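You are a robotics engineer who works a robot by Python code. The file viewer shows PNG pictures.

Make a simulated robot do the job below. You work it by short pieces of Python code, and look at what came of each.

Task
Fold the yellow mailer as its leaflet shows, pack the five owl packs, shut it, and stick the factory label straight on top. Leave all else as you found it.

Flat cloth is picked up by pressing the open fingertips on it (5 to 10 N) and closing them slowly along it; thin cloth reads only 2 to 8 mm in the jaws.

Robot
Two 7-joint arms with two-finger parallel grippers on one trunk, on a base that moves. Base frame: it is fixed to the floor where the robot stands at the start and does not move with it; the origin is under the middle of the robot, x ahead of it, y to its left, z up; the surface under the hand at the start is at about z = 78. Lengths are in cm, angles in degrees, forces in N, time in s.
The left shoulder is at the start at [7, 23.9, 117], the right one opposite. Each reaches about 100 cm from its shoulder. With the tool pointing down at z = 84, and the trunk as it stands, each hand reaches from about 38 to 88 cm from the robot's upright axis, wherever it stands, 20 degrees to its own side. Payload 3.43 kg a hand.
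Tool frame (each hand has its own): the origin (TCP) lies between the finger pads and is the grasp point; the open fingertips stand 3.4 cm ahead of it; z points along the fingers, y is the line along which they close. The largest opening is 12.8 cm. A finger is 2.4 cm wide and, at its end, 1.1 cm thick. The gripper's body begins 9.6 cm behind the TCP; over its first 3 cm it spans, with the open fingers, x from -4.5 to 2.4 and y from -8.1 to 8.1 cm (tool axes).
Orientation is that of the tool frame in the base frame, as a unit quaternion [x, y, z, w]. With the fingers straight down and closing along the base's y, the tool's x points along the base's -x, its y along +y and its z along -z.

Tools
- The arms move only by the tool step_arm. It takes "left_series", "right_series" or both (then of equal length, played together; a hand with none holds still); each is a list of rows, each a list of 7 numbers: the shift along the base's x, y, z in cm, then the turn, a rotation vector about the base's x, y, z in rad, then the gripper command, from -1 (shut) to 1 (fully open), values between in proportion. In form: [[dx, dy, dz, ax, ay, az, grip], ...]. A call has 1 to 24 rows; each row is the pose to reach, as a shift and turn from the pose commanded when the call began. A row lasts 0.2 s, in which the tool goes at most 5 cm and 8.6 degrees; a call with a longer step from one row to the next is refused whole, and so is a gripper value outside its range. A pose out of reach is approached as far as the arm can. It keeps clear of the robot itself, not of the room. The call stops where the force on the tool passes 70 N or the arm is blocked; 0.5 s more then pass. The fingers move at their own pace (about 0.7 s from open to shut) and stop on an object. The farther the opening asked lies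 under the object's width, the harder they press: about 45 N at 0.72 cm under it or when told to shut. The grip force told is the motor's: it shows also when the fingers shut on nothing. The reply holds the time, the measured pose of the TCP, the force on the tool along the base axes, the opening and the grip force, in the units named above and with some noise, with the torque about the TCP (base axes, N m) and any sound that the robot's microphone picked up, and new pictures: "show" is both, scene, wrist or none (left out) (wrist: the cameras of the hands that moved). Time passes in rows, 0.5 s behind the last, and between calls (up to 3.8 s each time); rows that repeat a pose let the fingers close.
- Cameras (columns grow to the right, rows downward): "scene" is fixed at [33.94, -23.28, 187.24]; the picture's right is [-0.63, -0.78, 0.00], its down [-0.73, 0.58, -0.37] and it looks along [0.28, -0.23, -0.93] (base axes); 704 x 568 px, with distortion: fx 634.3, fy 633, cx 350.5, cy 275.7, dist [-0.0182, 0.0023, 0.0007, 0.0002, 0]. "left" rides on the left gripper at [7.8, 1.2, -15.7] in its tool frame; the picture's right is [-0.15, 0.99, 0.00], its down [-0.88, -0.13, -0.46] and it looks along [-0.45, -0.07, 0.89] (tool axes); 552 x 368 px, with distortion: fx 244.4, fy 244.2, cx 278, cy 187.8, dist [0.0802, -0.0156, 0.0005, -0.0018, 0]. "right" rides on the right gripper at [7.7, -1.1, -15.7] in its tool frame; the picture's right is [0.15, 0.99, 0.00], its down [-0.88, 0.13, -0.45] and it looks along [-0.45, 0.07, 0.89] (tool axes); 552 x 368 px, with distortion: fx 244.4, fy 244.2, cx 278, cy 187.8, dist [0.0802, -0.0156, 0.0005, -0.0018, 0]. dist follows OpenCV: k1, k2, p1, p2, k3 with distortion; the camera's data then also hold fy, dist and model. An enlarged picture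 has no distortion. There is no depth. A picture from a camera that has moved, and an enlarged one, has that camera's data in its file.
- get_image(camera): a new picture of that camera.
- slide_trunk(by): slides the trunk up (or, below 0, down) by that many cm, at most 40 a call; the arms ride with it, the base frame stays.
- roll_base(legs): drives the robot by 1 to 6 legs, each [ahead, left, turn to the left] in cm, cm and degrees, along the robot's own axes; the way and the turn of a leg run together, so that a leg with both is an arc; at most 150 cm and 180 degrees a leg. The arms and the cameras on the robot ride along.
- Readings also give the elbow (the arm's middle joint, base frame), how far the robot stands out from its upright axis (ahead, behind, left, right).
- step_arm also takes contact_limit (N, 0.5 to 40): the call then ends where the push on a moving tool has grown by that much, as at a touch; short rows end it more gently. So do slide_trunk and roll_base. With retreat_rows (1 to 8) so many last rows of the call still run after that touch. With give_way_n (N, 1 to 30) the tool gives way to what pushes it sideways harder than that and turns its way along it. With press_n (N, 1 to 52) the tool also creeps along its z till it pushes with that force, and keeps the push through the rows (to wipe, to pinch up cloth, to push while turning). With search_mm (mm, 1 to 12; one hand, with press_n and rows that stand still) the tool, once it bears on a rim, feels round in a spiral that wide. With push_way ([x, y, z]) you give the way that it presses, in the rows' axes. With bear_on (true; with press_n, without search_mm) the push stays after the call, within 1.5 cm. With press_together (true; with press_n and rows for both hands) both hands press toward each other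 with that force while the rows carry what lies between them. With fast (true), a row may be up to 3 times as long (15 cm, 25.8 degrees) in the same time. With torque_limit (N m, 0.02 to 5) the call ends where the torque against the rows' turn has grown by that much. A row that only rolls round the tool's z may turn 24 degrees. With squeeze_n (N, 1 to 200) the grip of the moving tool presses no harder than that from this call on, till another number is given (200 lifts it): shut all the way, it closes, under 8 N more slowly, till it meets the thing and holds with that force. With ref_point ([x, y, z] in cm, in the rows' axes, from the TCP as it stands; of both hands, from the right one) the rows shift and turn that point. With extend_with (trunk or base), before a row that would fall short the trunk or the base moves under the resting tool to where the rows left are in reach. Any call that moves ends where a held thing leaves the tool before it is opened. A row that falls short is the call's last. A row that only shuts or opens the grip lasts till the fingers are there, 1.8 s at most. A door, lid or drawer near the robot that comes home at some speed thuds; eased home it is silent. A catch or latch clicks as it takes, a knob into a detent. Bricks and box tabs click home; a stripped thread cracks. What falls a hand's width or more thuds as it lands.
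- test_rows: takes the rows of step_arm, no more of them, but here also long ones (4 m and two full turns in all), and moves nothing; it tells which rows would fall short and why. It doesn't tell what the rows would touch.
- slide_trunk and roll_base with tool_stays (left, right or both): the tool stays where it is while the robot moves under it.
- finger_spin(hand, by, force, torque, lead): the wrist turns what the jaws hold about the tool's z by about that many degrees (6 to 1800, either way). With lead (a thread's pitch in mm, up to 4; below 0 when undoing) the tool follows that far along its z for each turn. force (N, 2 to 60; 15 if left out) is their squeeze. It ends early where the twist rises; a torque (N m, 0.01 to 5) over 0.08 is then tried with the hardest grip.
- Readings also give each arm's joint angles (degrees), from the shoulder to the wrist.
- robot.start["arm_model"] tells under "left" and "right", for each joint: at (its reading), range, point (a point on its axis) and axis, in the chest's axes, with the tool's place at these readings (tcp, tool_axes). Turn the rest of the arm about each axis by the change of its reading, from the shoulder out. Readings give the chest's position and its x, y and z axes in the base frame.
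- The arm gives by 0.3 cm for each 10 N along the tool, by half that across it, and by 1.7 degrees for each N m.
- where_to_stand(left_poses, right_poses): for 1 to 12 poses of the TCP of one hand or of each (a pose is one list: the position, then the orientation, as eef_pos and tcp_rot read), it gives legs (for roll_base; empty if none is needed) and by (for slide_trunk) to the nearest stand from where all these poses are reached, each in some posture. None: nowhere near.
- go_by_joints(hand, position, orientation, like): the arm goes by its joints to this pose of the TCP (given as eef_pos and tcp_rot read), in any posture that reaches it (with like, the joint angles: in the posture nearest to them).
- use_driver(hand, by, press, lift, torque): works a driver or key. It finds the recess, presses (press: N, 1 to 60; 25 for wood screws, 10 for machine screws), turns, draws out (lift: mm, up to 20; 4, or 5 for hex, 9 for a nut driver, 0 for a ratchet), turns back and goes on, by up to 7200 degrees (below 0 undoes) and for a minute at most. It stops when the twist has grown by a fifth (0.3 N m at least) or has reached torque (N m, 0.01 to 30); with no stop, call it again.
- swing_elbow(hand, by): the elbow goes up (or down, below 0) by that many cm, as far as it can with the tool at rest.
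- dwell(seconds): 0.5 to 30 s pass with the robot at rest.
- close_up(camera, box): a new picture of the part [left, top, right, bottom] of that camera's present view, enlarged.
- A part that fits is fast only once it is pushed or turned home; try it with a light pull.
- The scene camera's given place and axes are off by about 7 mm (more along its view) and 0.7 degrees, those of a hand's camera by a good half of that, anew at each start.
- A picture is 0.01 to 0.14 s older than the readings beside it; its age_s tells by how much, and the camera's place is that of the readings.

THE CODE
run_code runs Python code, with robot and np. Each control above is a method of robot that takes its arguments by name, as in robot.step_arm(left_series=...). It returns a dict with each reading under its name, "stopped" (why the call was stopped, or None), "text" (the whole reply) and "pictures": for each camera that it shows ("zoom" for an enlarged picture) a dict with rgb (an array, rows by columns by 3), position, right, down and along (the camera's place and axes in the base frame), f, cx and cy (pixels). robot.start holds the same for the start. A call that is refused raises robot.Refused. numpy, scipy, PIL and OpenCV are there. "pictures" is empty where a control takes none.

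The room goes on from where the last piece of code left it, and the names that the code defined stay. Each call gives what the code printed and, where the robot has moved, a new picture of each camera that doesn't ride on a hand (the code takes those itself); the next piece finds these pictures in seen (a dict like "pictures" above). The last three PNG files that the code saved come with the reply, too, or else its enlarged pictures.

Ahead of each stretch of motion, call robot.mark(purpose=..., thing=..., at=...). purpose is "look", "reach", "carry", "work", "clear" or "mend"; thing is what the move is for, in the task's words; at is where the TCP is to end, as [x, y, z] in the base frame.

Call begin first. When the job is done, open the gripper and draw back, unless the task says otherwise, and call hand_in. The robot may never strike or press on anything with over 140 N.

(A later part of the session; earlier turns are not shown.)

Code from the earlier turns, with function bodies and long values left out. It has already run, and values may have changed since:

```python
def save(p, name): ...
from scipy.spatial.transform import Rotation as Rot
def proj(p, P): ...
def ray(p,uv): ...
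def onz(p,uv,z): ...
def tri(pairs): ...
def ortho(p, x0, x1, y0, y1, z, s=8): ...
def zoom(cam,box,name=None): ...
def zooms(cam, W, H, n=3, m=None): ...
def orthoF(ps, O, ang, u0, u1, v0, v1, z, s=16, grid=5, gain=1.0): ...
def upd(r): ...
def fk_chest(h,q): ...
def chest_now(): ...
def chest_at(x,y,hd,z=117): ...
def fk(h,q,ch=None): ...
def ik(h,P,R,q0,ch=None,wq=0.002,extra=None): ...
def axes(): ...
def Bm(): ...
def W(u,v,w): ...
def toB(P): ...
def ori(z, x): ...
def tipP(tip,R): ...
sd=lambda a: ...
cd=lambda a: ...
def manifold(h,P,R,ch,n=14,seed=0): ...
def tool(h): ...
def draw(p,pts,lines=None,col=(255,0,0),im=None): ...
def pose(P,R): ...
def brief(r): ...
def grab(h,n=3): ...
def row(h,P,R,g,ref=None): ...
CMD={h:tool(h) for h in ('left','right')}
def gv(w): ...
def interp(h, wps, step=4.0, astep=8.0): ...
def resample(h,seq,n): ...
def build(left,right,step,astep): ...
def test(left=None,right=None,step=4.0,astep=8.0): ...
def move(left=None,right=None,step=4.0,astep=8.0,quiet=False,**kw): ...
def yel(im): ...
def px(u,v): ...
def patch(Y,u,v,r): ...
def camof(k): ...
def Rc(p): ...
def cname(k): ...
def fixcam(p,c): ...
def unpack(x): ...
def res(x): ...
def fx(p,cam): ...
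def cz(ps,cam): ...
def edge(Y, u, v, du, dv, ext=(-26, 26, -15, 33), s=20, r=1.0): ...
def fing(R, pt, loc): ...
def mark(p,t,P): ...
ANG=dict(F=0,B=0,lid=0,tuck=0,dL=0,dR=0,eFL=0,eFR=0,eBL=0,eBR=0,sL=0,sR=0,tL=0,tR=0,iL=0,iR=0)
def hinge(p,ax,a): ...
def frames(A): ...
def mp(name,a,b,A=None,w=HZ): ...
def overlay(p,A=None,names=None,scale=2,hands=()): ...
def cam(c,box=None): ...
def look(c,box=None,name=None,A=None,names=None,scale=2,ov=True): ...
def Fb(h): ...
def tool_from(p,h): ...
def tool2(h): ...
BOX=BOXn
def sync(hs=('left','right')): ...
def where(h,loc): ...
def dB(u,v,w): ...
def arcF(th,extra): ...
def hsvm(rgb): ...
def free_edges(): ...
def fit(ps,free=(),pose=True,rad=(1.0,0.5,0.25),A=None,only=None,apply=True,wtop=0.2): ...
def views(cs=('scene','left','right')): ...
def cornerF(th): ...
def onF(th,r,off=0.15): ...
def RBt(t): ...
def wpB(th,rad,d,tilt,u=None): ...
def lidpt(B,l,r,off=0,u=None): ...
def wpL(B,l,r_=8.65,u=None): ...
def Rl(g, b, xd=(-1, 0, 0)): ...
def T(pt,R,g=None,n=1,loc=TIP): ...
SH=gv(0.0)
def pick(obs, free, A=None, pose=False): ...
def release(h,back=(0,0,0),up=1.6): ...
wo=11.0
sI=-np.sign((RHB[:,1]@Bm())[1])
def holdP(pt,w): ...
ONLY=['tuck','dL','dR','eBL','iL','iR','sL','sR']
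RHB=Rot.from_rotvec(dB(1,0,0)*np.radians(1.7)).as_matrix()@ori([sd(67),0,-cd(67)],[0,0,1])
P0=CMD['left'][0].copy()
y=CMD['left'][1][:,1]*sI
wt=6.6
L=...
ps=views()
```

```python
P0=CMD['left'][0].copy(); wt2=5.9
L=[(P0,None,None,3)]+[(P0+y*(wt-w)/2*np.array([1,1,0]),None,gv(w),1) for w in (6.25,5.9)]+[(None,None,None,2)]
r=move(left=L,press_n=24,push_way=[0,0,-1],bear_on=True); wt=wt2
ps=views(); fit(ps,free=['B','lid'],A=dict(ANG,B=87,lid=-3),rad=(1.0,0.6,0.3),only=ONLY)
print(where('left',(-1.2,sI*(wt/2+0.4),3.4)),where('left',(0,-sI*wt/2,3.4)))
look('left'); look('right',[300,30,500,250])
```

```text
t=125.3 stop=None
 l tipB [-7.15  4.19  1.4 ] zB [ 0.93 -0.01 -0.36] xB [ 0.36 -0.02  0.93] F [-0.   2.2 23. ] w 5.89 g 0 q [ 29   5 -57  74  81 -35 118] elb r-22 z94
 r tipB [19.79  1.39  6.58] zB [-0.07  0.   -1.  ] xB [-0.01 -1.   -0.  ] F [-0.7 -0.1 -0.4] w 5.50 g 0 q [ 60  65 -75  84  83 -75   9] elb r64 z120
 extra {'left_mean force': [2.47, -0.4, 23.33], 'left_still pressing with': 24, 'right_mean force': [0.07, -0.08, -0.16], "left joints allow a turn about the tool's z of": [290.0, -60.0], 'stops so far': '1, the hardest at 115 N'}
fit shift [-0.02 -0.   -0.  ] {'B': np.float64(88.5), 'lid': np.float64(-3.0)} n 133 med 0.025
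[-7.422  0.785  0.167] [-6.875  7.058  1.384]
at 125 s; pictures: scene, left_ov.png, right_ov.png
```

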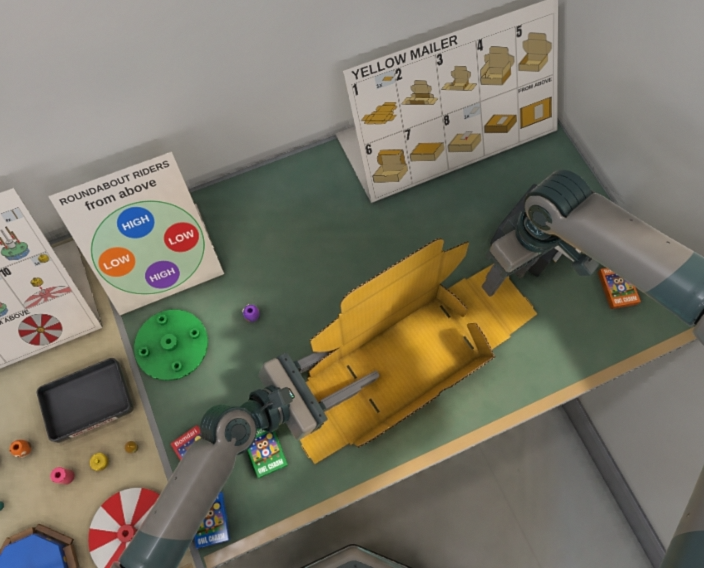

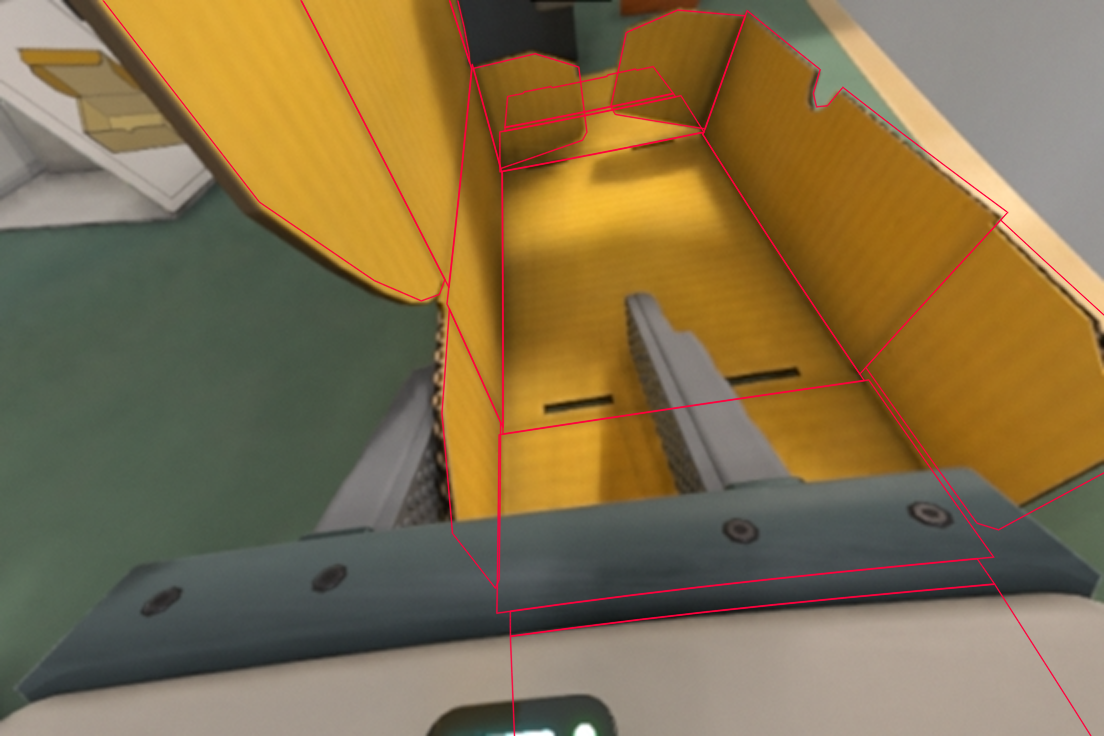

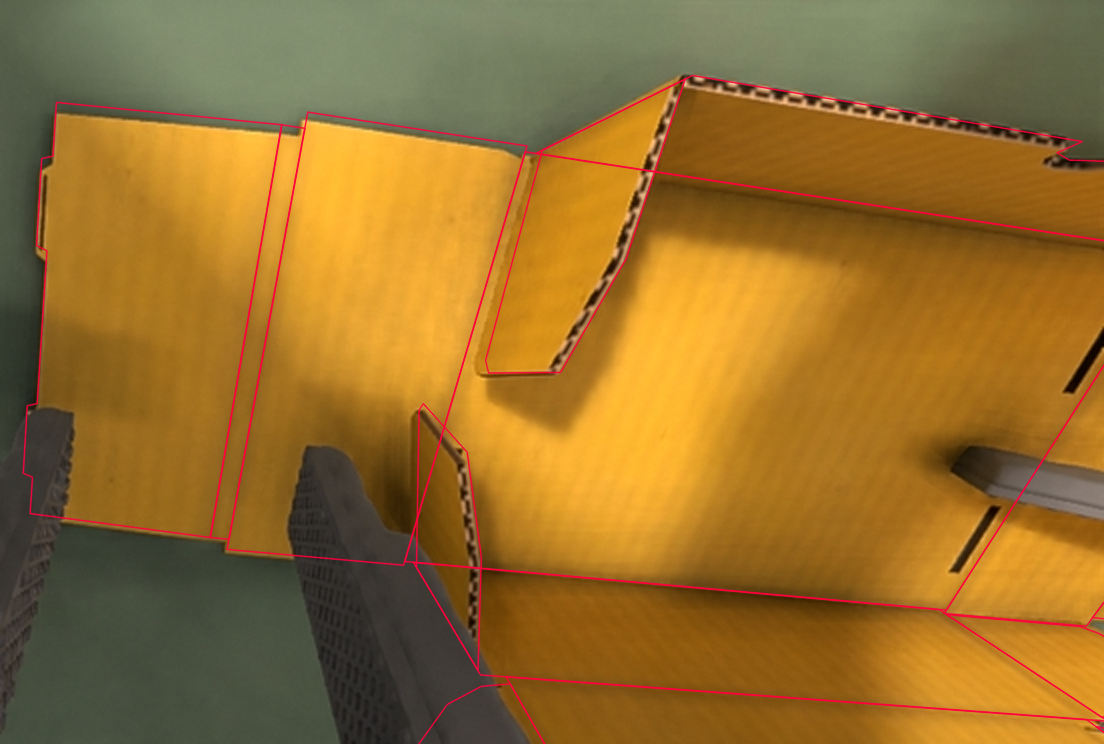

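```python
ANG.update(B=87.5,eBR=74); sync(['right'])
def Rv(g,b): return Rl(g,b,(0,-1,0))
Re=Rv(0,20)
wps=[T((17,2.2,3),Rv(0,14),SH,3),T((14.8,2.4,1.0),Re,n=1),T((12.3,2.2,1.0),Re,n=2),T((10,2.3,1.05),Re),T((8.4,3.2,1.05),Re),T((7.5,4.1,1.05),Re),T((7.35,4.55,1.05),Re),(None,None,None,2)]
if test(right=wps):
    mark('work','back right ear of the mailer',wps[-2][0])
    r=move(right=wps,contact_limit=14)
    look('left',[200,0,380,120],A=dict(ANG,eBR=168)); look('right',[180,80,420,240],A=dict(ANG,eBR=168))
```

```text
test(12 rows): every row is in reach
t=132.3 stop=None
 l tipB [-7.13  4.16  1.39] zB [ 0.93 -0.01 -0.36] xB [ 0.36 -0.02  0.93] F [-0.5  2.2 23.5] w 5.89 g 1 q [ 29   5 -57  74  81 -35 118] elb r-22 z94
 r tipB [7.35 4.66 1.12] zB [ 0.    0.34 -0.94] xB [-0.   -0.94 -0.34] F [ 0.9 -1.2 -0.8] w 0.00 g 35 q [ 49  63 -77 105  53 -57  40] elb r64 z116
 extra {'left_mean force': [2.34, -0.63, 24.25], 'left_still pressing with': 24, 'right_mean force': [-0.65, -0.53, -0.35], "right joints allow a turn about the tool's z of": [220.0, -240.0], 'stops so far': '1, the hardest at 115 N'}
at 132 s; pictures: scene, left_ov.png, right_ov.png
```

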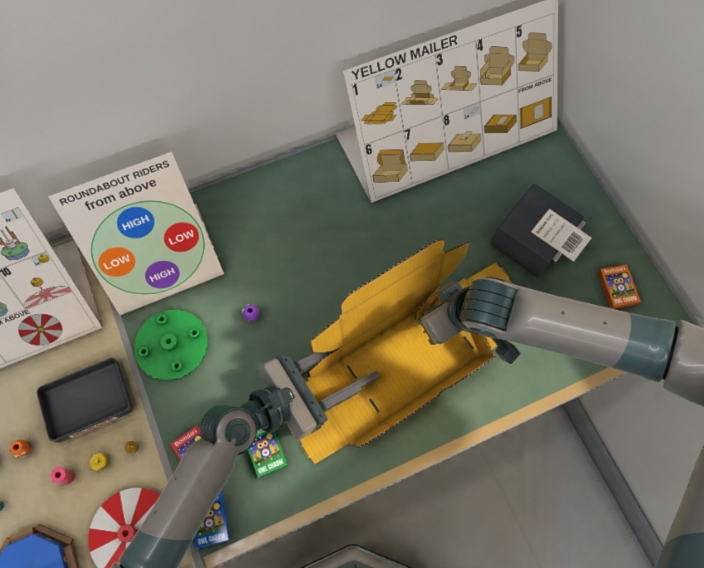

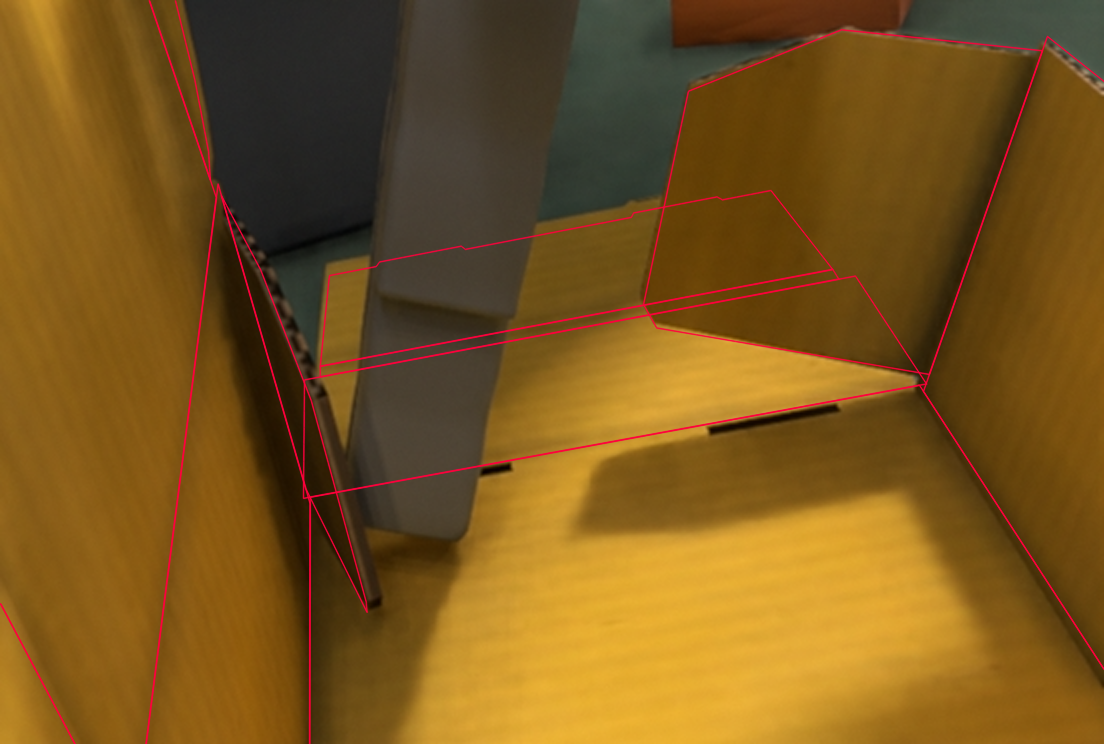

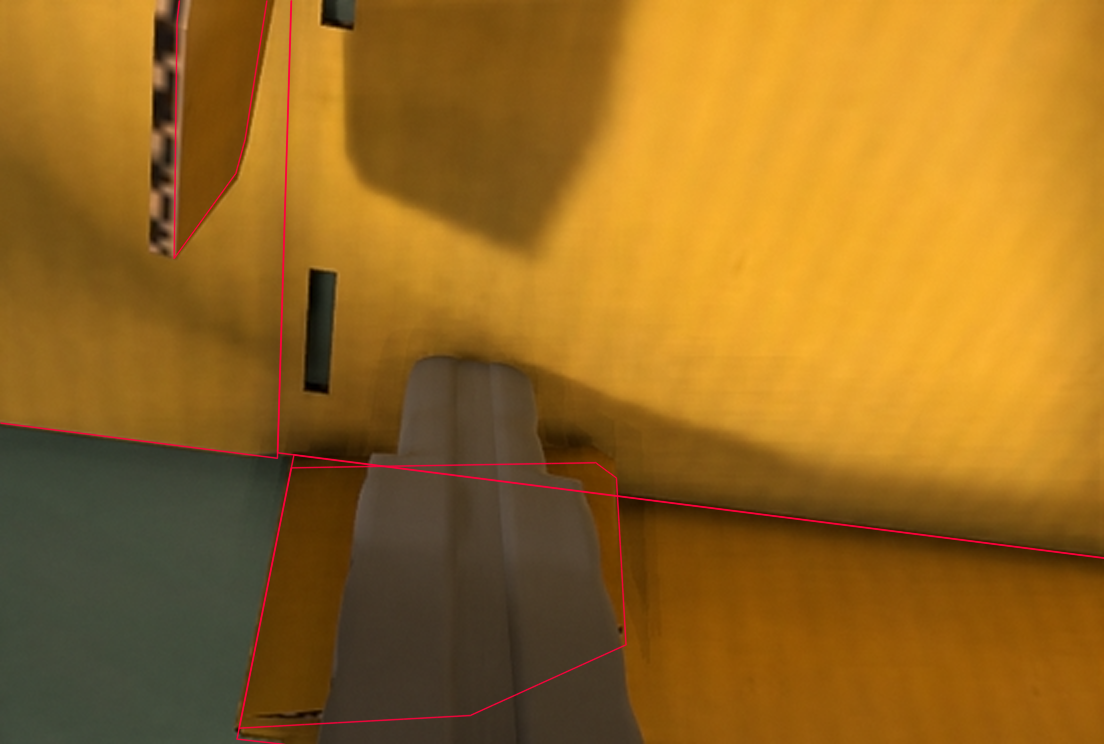

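```python
wS=6.0; vS=0.5
def RSt(t,s=1): return ori([-s*sd(t),0,-cd(t)],[0,-1,0])
locS=(0,-wS/2,3.4); RS=RSt(4)
wps=[T((7.25,4.75,1.05),Re),T((8.6,3.0,1.15),Re),T((11,1.9,1.3),Re),T((14,1.6,1.8),Rv(0,16)),T((18,1.0,2.6),Rv(2,8),gv(2)),T((24.5,vS,1.6),RS,gv(wS),2,loc=locS),T((24.3,vS,0.3),RS,None,2,loc=locS)]
if test(right=wps):
    mark('reach','right side wall of the mailer',wps[-1][0])
    r=move(right=wps); print(where('right',locS))
    ps=views(); fit(ps,free=[],rad=(0.6,0.3),only=['iL','iR','sL','sR'])
    A=dict(ANG,eBR=85)
    look('scene',[380,230,560,390],A=A,scale=1); look('right',A=A); look('right',[190,110,310,190],'a.png')
```

```text
test(10 rows): every row is in reach
t=135.0 stop=None
 l tipB [-7.06  4.06  1.35] zB [ 0.93 -0.01 -0.36] xB [ 0.36 -0.02  0.93] F [ 0.7  1.8 23.9] w 5.89 g 1 q [ 29   5 -57  74  82 -35 118] elb r-22 z93
 r tipB [21.35  0.58  0.54] zB [-0.07 -0.   -1.  ] xB [-0. -1.  0.] F [ 0.3 -0.3  0.7] w 5.98 g 0 q [ 55  63 -77  77  83 -69   4] elb r64 z118
 extra {'left_still pressing with': 24, "right joints allow a turn about the tool's z of": [170.0, -170.0], 'stops so far': '1, the hardest at 115 N'}
[24.468  0.588  0.204]
fit shift [ 0.09 -0.01  0.02] {} n 84 med 0.032
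at 135 s; pictures: scene, scene_ov.png, right_ov.png, a.png
```

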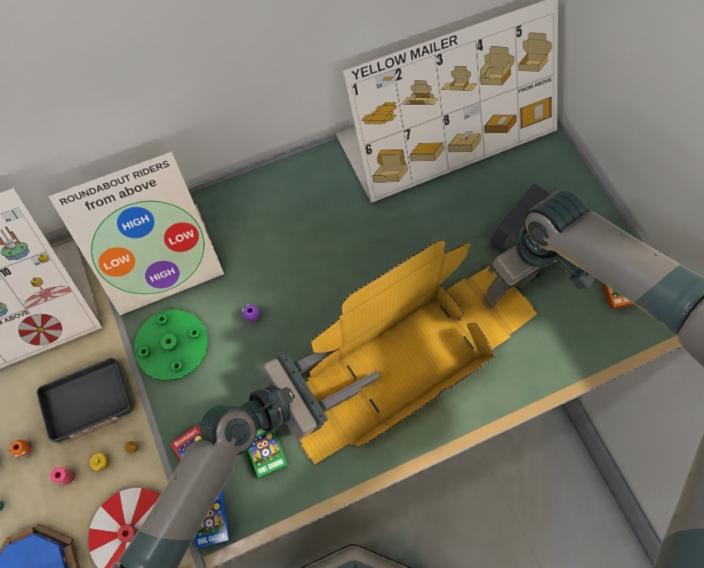

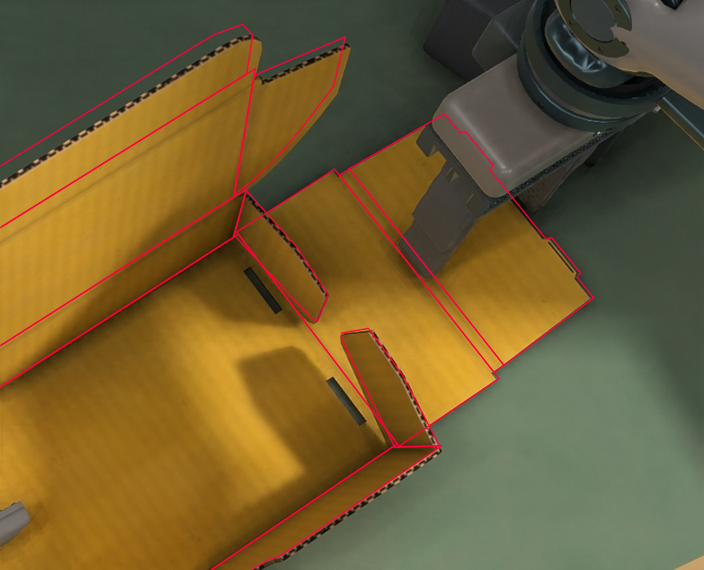

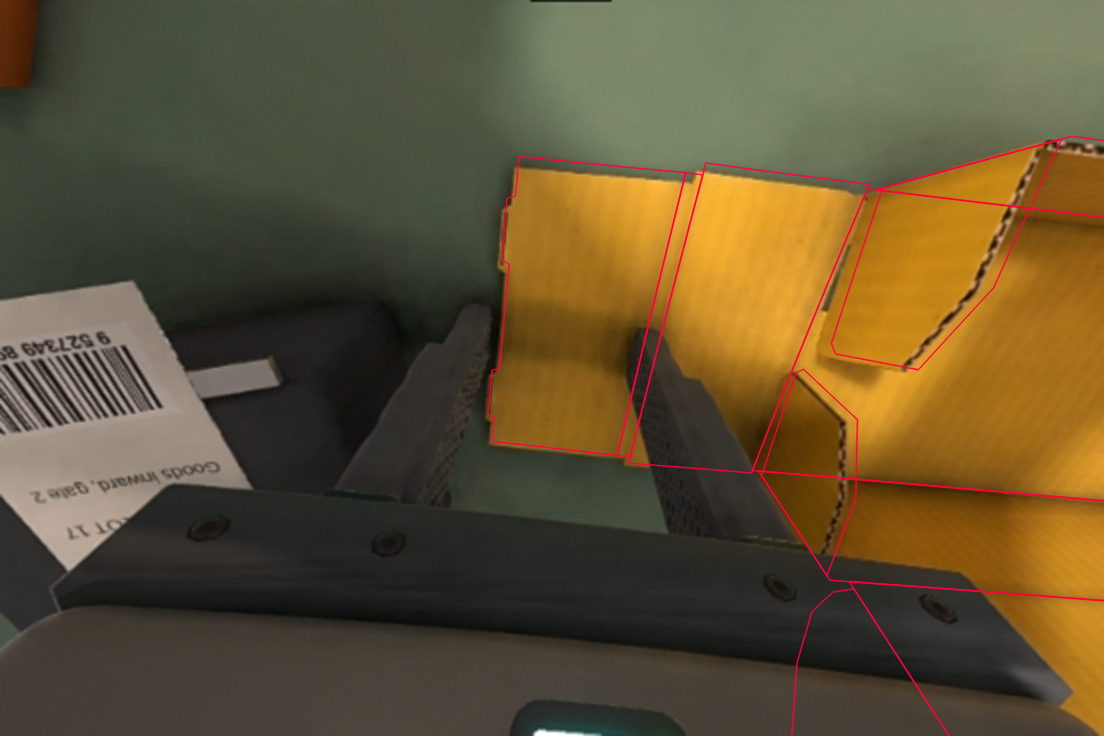

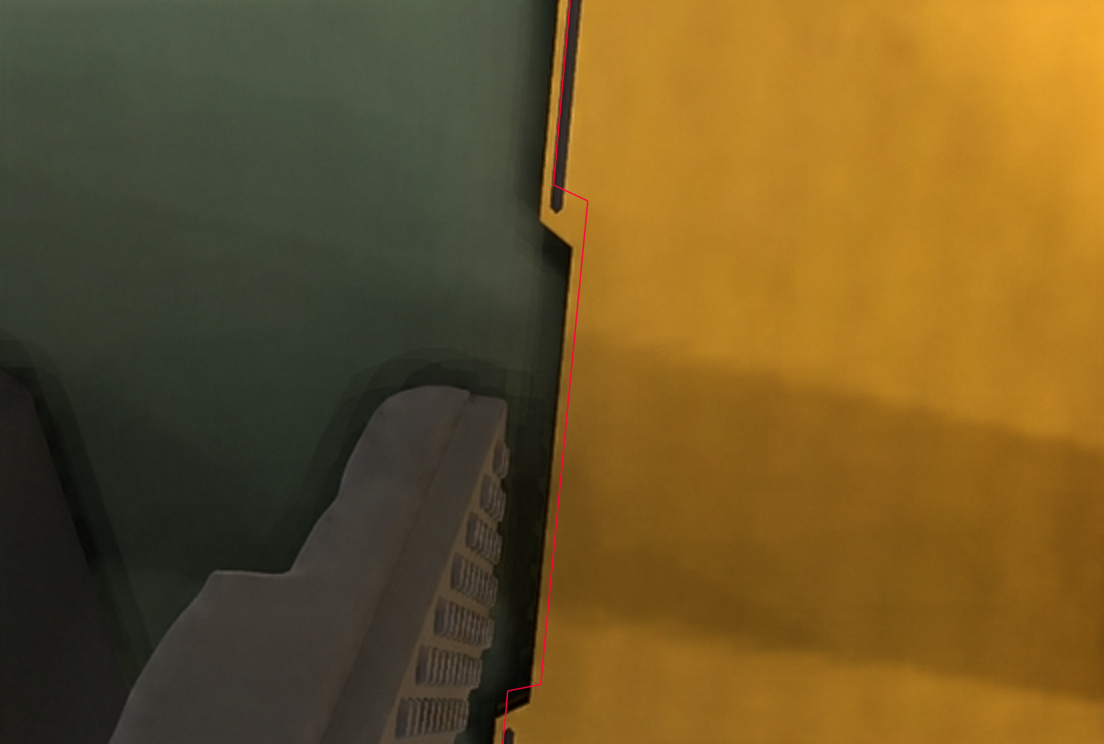

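```python
ANG.update(B=89,eBR=84,eFR=83)
P0=CMD['right'][0].copy()
mark('work','right side wall of the mailer',W(8,0,14))
r=move(right=[(P0+dB(-0.3,0,-0.27),None,None,2),(P0+dB(-0.75,0,-0.3),None,None,3),(None,None,None,2)]); print(where('right',locS))
look('right',[190,110,310,190],'a.png')
```

```text
t=136.4 stop=None
 l tipB [-7.16  4.07  1.34] zB [ 0.93 -0.01 -0.36] xB [ 0.36 -0.02  0.93] F [-1.   1.9 23.5] w 5.89 g 1 q [ 29   5 -57  74  82 -35 118] elb r-22 z93
 r tipB [20.82  0.56  0.34] zB [-0.06 -0.   -1.  ] xB [-0.01 -1.    0.  ] F [5.5 0.3 0.9] w 6.01 g 2 q [ 55  62 -77  78  82 -69   5] elb r64 z118
 extra {'left_mean force': [1.86, 0.61, 23.83], 'left_still pressing with': 24, 'right_mean force': [0.0, -4.58, 1.3], "right joints allow a turn about the tool's z of": [170.0, -170.0], 'stops so far': '1, the hardest at 115 N'}
[23.931  0.43  -0.114]
at 136 s; pictures: scene, a.png
```

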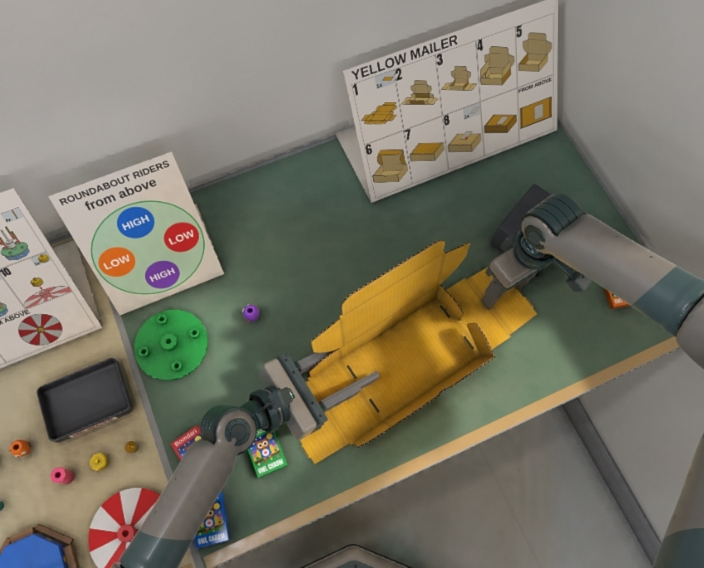

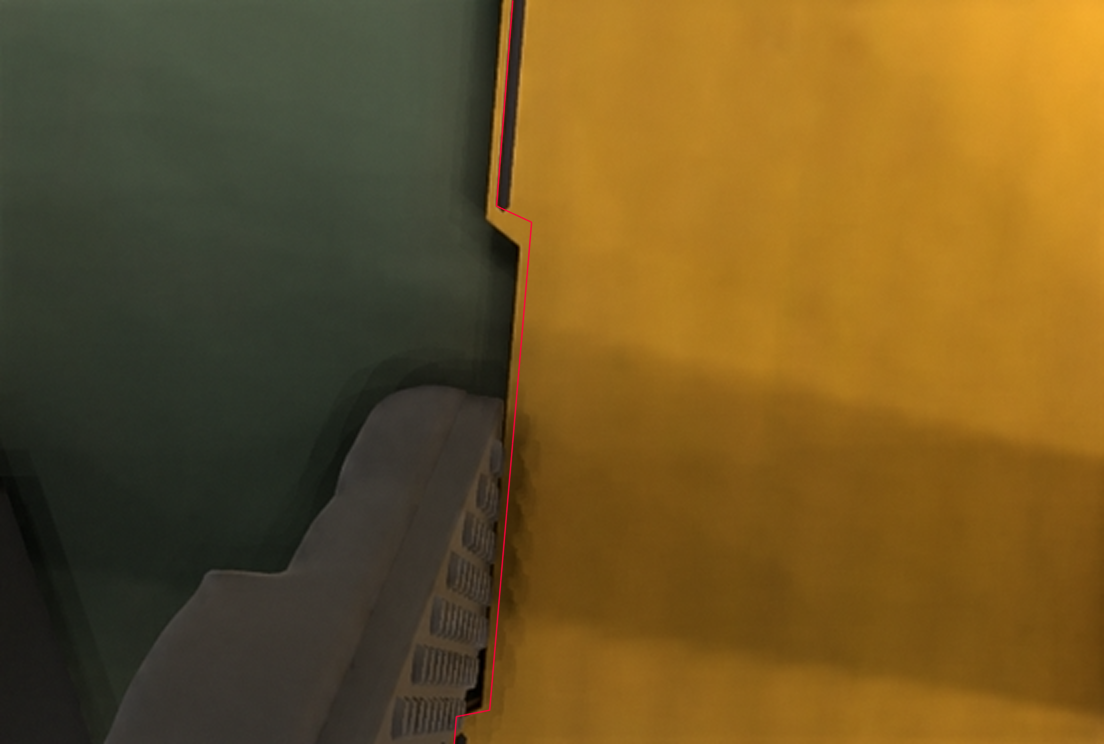

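```python
c0=toB(CMD['right'][0]+CMD['right'][1]@np.array(locS)); print(c0)
rad0=c0[0]-10.85
def wpS(th,rad,d,tilt,s=1,h0=0.0,v=None,loc=None):
    R=RSt(tilt,s); c=np.array([s*(10.85+rad*cd(th)),c0[1] if v is None else v,h0+rad*sd(th)])+d*np.array([-s*sd(tilt),0,-cd(tilt)])
    return (fing(R,c,locS if loc is None else loc),R,None,1)
wps=[wpS(t,rad0-0.08-min(t,25)*0.014,max(0,t-30)*0.035,4+np.clip(t-15,0,35)*0.35,h0=c0[2]) for t in (0,0.6,1.5,3,5,8,12,17,23,30,38,46,55)]+[(None,None,None,2)]
if test(right=wps):
    r=move(right=wps); print(where('right',locS))
    ps=views(); fit(ps,free=['sR','tR','iR'],A=dict(ANG,sR=42,tR=12,iR=12),pose=False,rad=(1.5,0.8,0.4),only=['iR','sR'])
    look('scene',[380,230,560,390],scale=1); look('right')
```

```text
[23.461  0.498  0.   ]
test(15 rows): every row is in reach
t=139.6 stop=None
 l tipB [-7.15  4.06  1.34] zB [ 0.93 -0.01 -0.36] xB [ 0.36 -0.02  0.93] F [-0.4  1.5 23. ] w 5.89 g 1 q [ 29   5 -57  74  81 -35 118] elb r-22 z94
 r tipB [14.71  0.55 10.05] zB [-0.27 -0.   -0.96] xB [-0. -1.  0.] F [ 1.4 -0.2 -0.3] w 5.95 g 1 q [ 61  67 -73  86  95 -77   6] elb r65 z121
 extra {'left_mean force': [2.11, -0.42, 23.6], 'left_still pressing with': 24, 'right_mean force': [-0.3, -1.54, 1.07], "right joints allow a turn about the tool's z of": [160.0, -170.0], 'stops so far': '1, the hardest at 115 N'}
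[17.766  0.408  9.079]
fit shift [0. 0. 0.] {'sR': np.float64(23.7), 'tR': np.float64(39.1), 'iR': np.float64(17.3)} n 48 med 0.041
at 140 s; pictures: scene, scene_ov.png, right_ov.png
```

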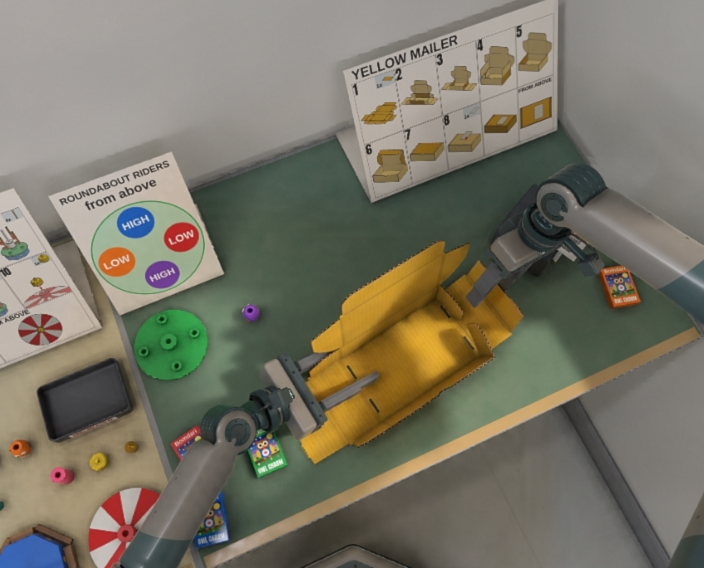

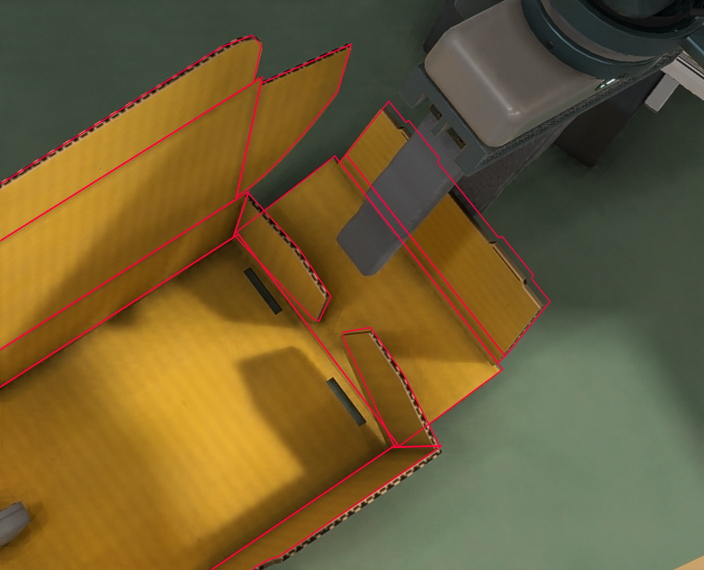

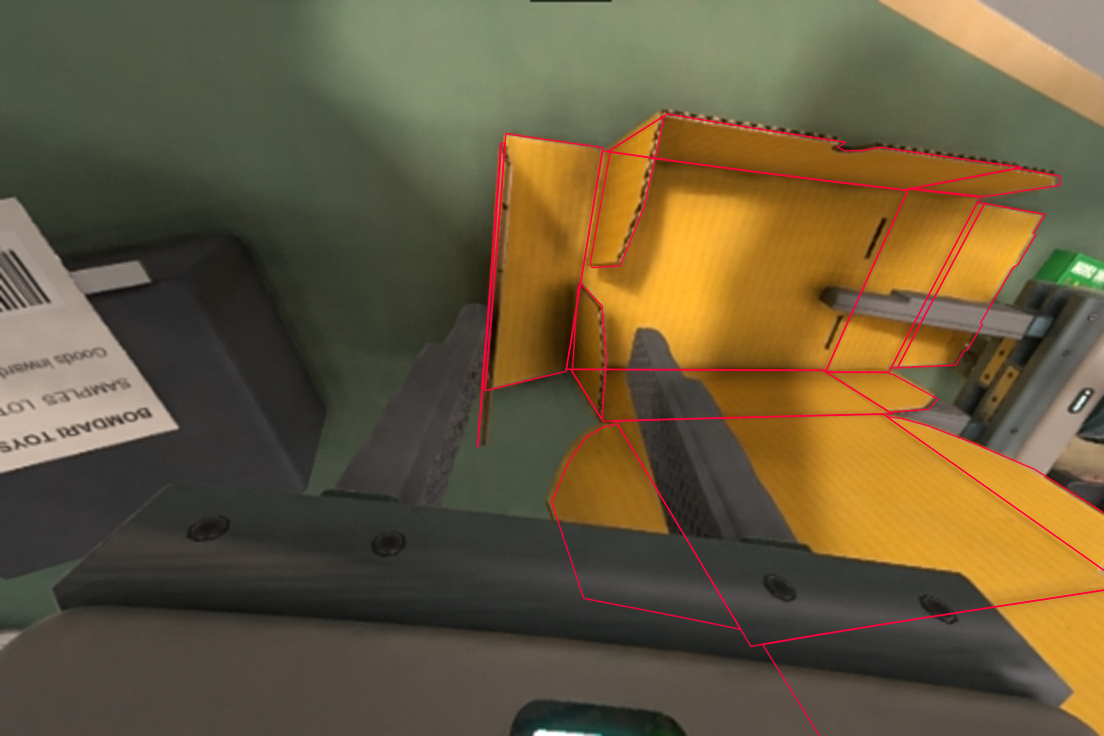

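```python
wS=9.6; locS=(0,-wS/2,3.4); R16=RSt(16)
def TS(u,h,tilt,w,n=1,s=1,v=0.3):
    R=RSt(tilt,s); return (fing(R,(s*u,v,h),(0,-s*w/2,3.4)),R,gv(w),n)
wps=[TS(17.6,8.4,16,7.2),TS(17.4,7.6,16,8.6),TS(17.2,6.6,16,9.6),TS(16.9,4.5,16,9.6),TS(16.4,2.6,16,9.6),TS(15.7,1.9,16,9.6)]
for a in (38,48,58,68,78):
    wps.append(TS(10.85+6.5*cd(a)-1.8*sd(16),0.15+6.5*sd(a)-1.8*cd(16),16,9.6))
wps+=[TS(11.35,4.8,12,9.6),TS(10.95,4.9,8,9.6),(None,None,None,2)]
if test(right=wps):
    mark('work','right side wall of the mailer',wps[-2][0])
    r=move(right=wps,contact_limit=16); print(where('right',locS))
    A=dict(ANG,sR=89,tR=14,iR=8,eBR=90,eFR=90)
    look('left',[170,0,420,166],A=A); look('right',A=A)
```

```text
test(15 rows): every row is in reach
t=146.0 stop=None
 l tipB [-7.16  4.05  1.34] zB [ 0.93 -0.01 -0.36] xB [ 0.36 -0.02  0.93] F [-0.6  1.9 24.3] w 5.89 g 1 q [ 29   5 -57  74  81 -35 118] elb r-22 z94
 r tipB [6.3  0.44 5.61] zB [-0.14 -0.   -0.99] xB [-0. -1.  0.] F [ 1.5 -0.3  1.6] w 9.65 g 0 q [ 59  62 -78 100  80 -73  27] elb r63 z119
 extra {'left_mean force': [2.05, 0.32, 23.64], 'left_still pressing with': 24, 'right_mean force': [-0.25, -1.67, 0.7], "right joints allow a turn about the tool's z of": [140.0, -190.0], 'stops so far': '1, the hardest at 115 N'}
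[10.98   0.35   4.845]
at 146 s; pictures: scene, left_ov.png, right_ov.png
```

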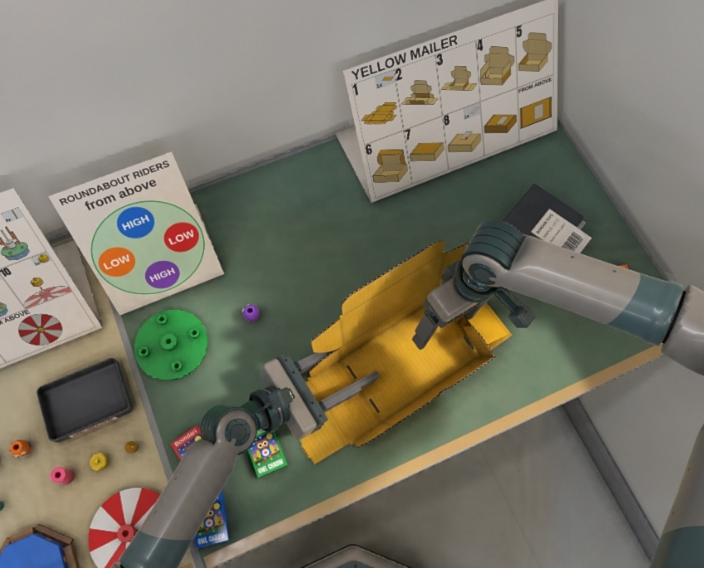

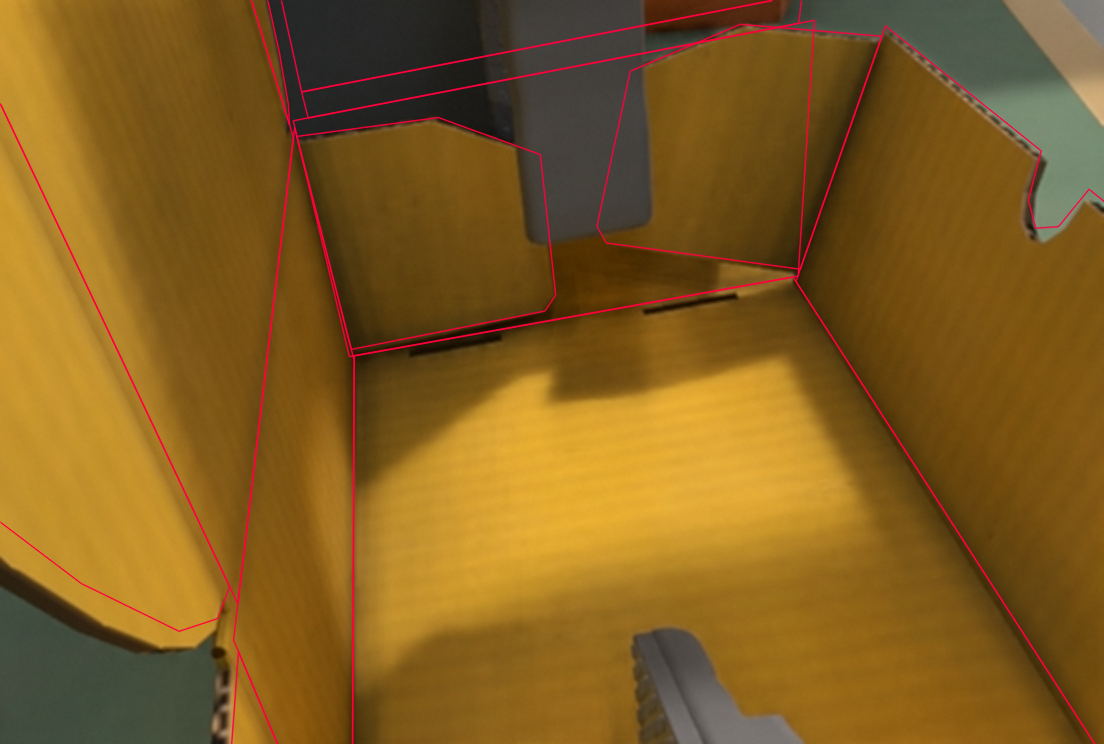

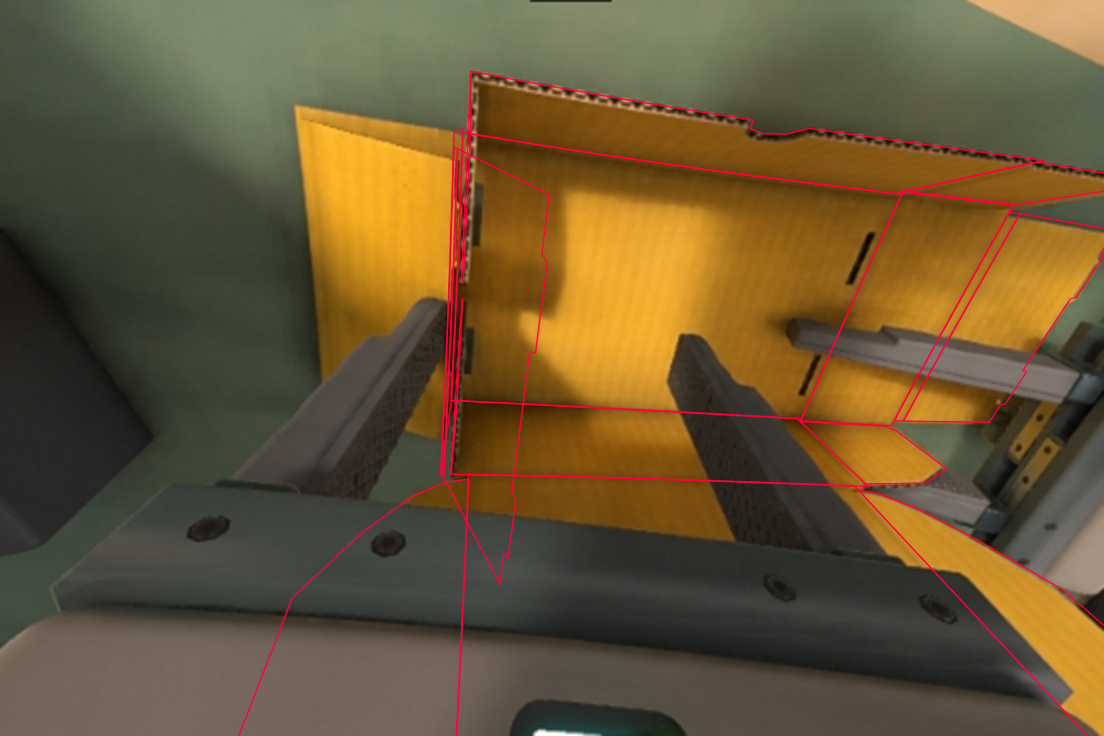

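```python
A=dict(ANG,sR=5,tR=80,iR=60,eBR=90,eFR=90)
pr=look('right',[120,30,280,230],A=A,names=['sR','tR','iR','eFR','eBR']); pl=look('left',[230,10,350,90],A=A,names=['sR','tR','iR']); psn=look('scene',[440,280,540,380],A=A,names=['sR','tR','iR'],scale=2)
```

```text
at 146 s; pictures: right_ov.png, left_ov.png, scene_ov.png
```

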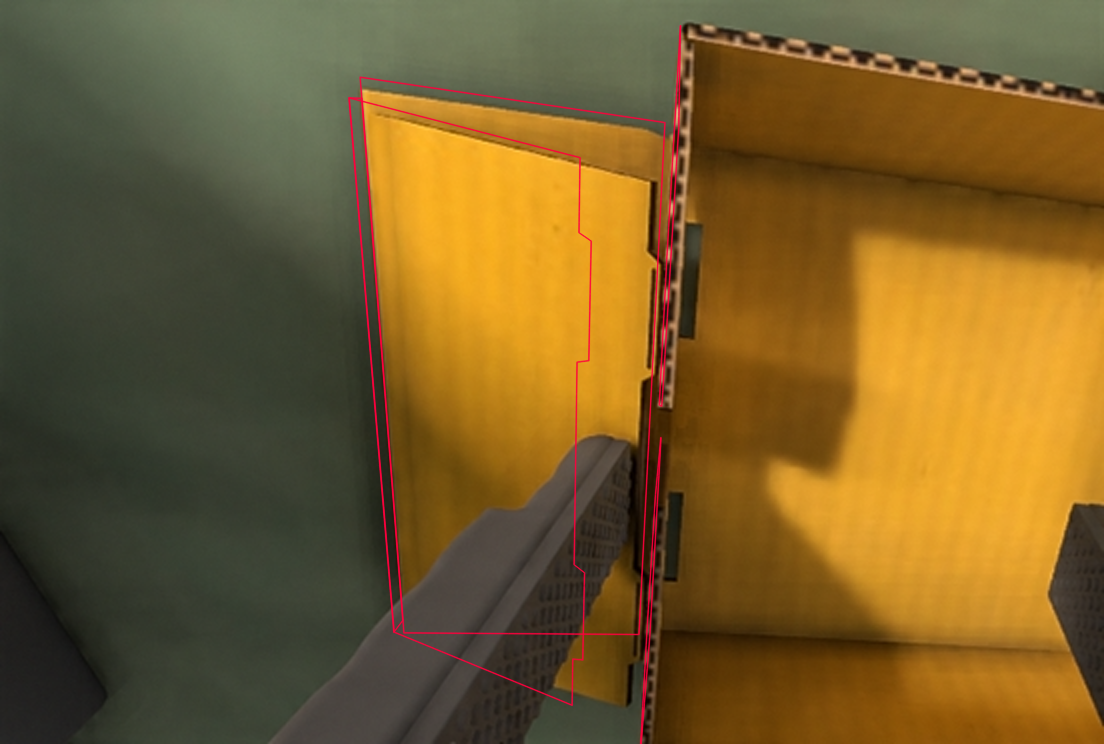

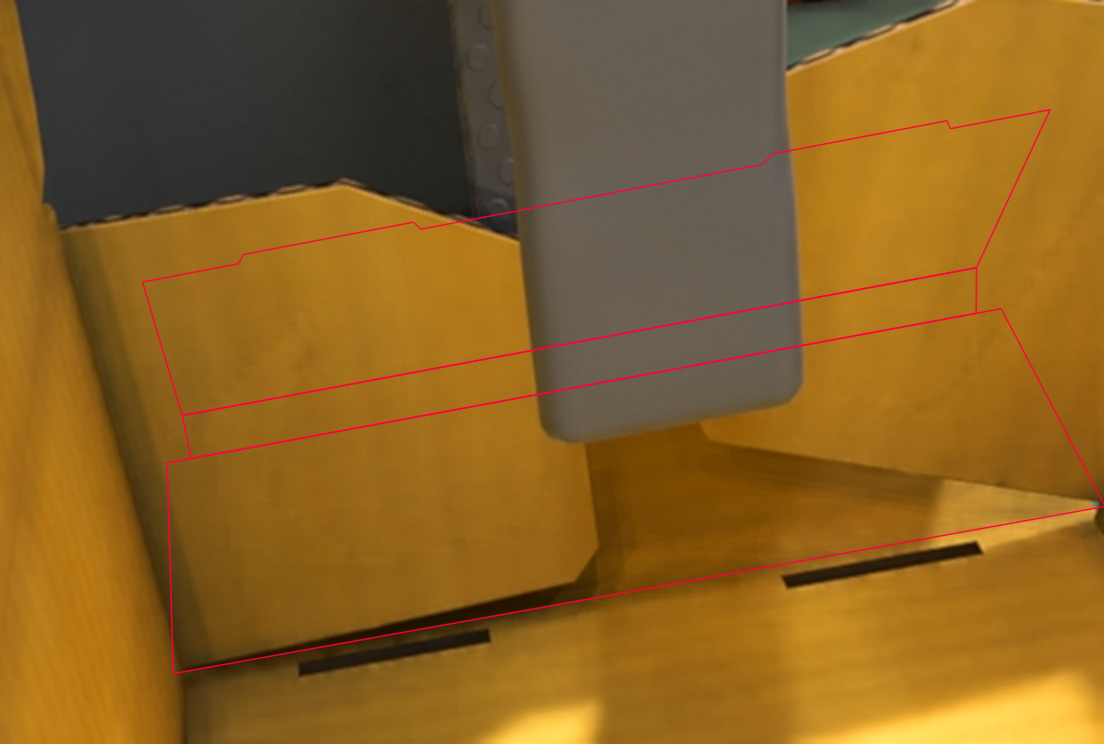

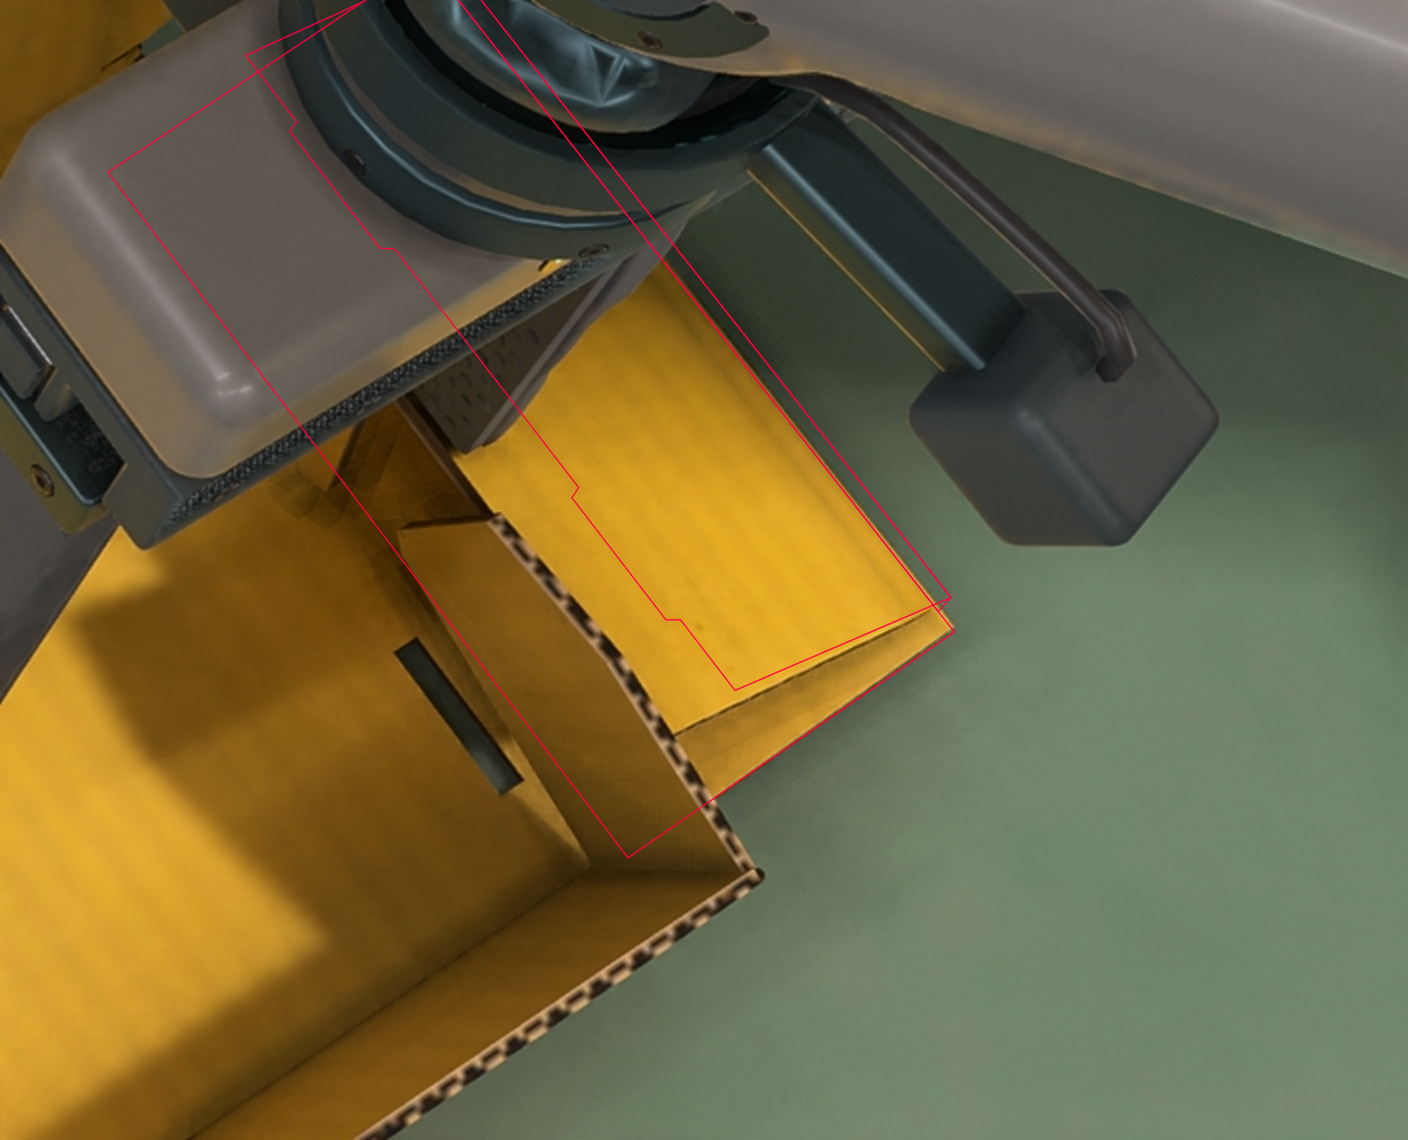

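```python
pick([(pr,'iR',23.95,-6.12,(650,181)),(pr,'iR',23.95,6.12,(628,706)),(pr,'iR',17.85,-6.4,(379,115)),(pr,'sR',17.2,-6.8,(363,90)),(pr,'iR',23.95,-2.1,(643,382)),(psn,'sR',17.2,-6.8,(955,630)),(psn,'iR',17.85,-6.4,(925,612))],['sR','tR','iR'],A=A,pose=True)
```

```text
pick [-0.14  0.2  -0.29] {'sR': np.float64(12.9), 'tR': np.float64(116.8), 'iR': np.float64(25.7)} res 0.15
at 146 s; pictures: none, as the robot has not moved
```

```python
wps=[TS(11.7,5.8,8,9.2),TS(13.6,7.2,10,7.6),TS(16.2,7.9,13,6),TS(19.2,8.0,17,5),TS(22.3,7.6,21,4.5),TS(23.2,7.4,22,4.5)]
if test(right=wps):
    mark('mend','right side wall of the mailer',wps[-1][0])
    r=move(right=wps)
    ps=views(); fit(ps,free=['sR','tR'],A=dict(ANG,sR=4,tR=55,iR=5),rad=(1.5,0.8,0.4),only=['iR','sR','iL','sL'])
    pr=look('right',[130,30,400,260],names=['sR','tR','iR','eFR','eBR']); psn=look('scene',[440,250,560,370],names=['sR','tR','iR'],scale=2)
```

```text
test(6 rows): every row is in reach
t=148.0 stop=None
 l tipB [-7.16  4.05  1.34] zB [ 0.93 -0.01 -0.36] xB [ 0.36 -0.02  0.93] F [-0.1  1.3 23.3] w 5.89 g 0 q [ 29   5 -57  74  81 -35 118] elb r-22 z94
 r tipB [21.15  0.46  8.32] zB [-0.38  0.   -0.93] xB [ 0. -1. -0.] F [ 0.1 -0.3  0.8] w 4.55 g 0 q [ 59  65 -72  68 104 -80 -13] elb r64 z120
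 extra {'left_still pressing with': 24, "right joints allow a turn about the tool's z of": [180.0, -160.0], 'stops so far': '1, the hardest at 115 N'}
fit shift [-0.08  0.01 -0.  ] {'sR': np.float64(4.6), 'tR': np.float64(68.1)} n 87 med 0.012
at 148 s; pictures: scene, right_ov.png, scene_ov.png
```

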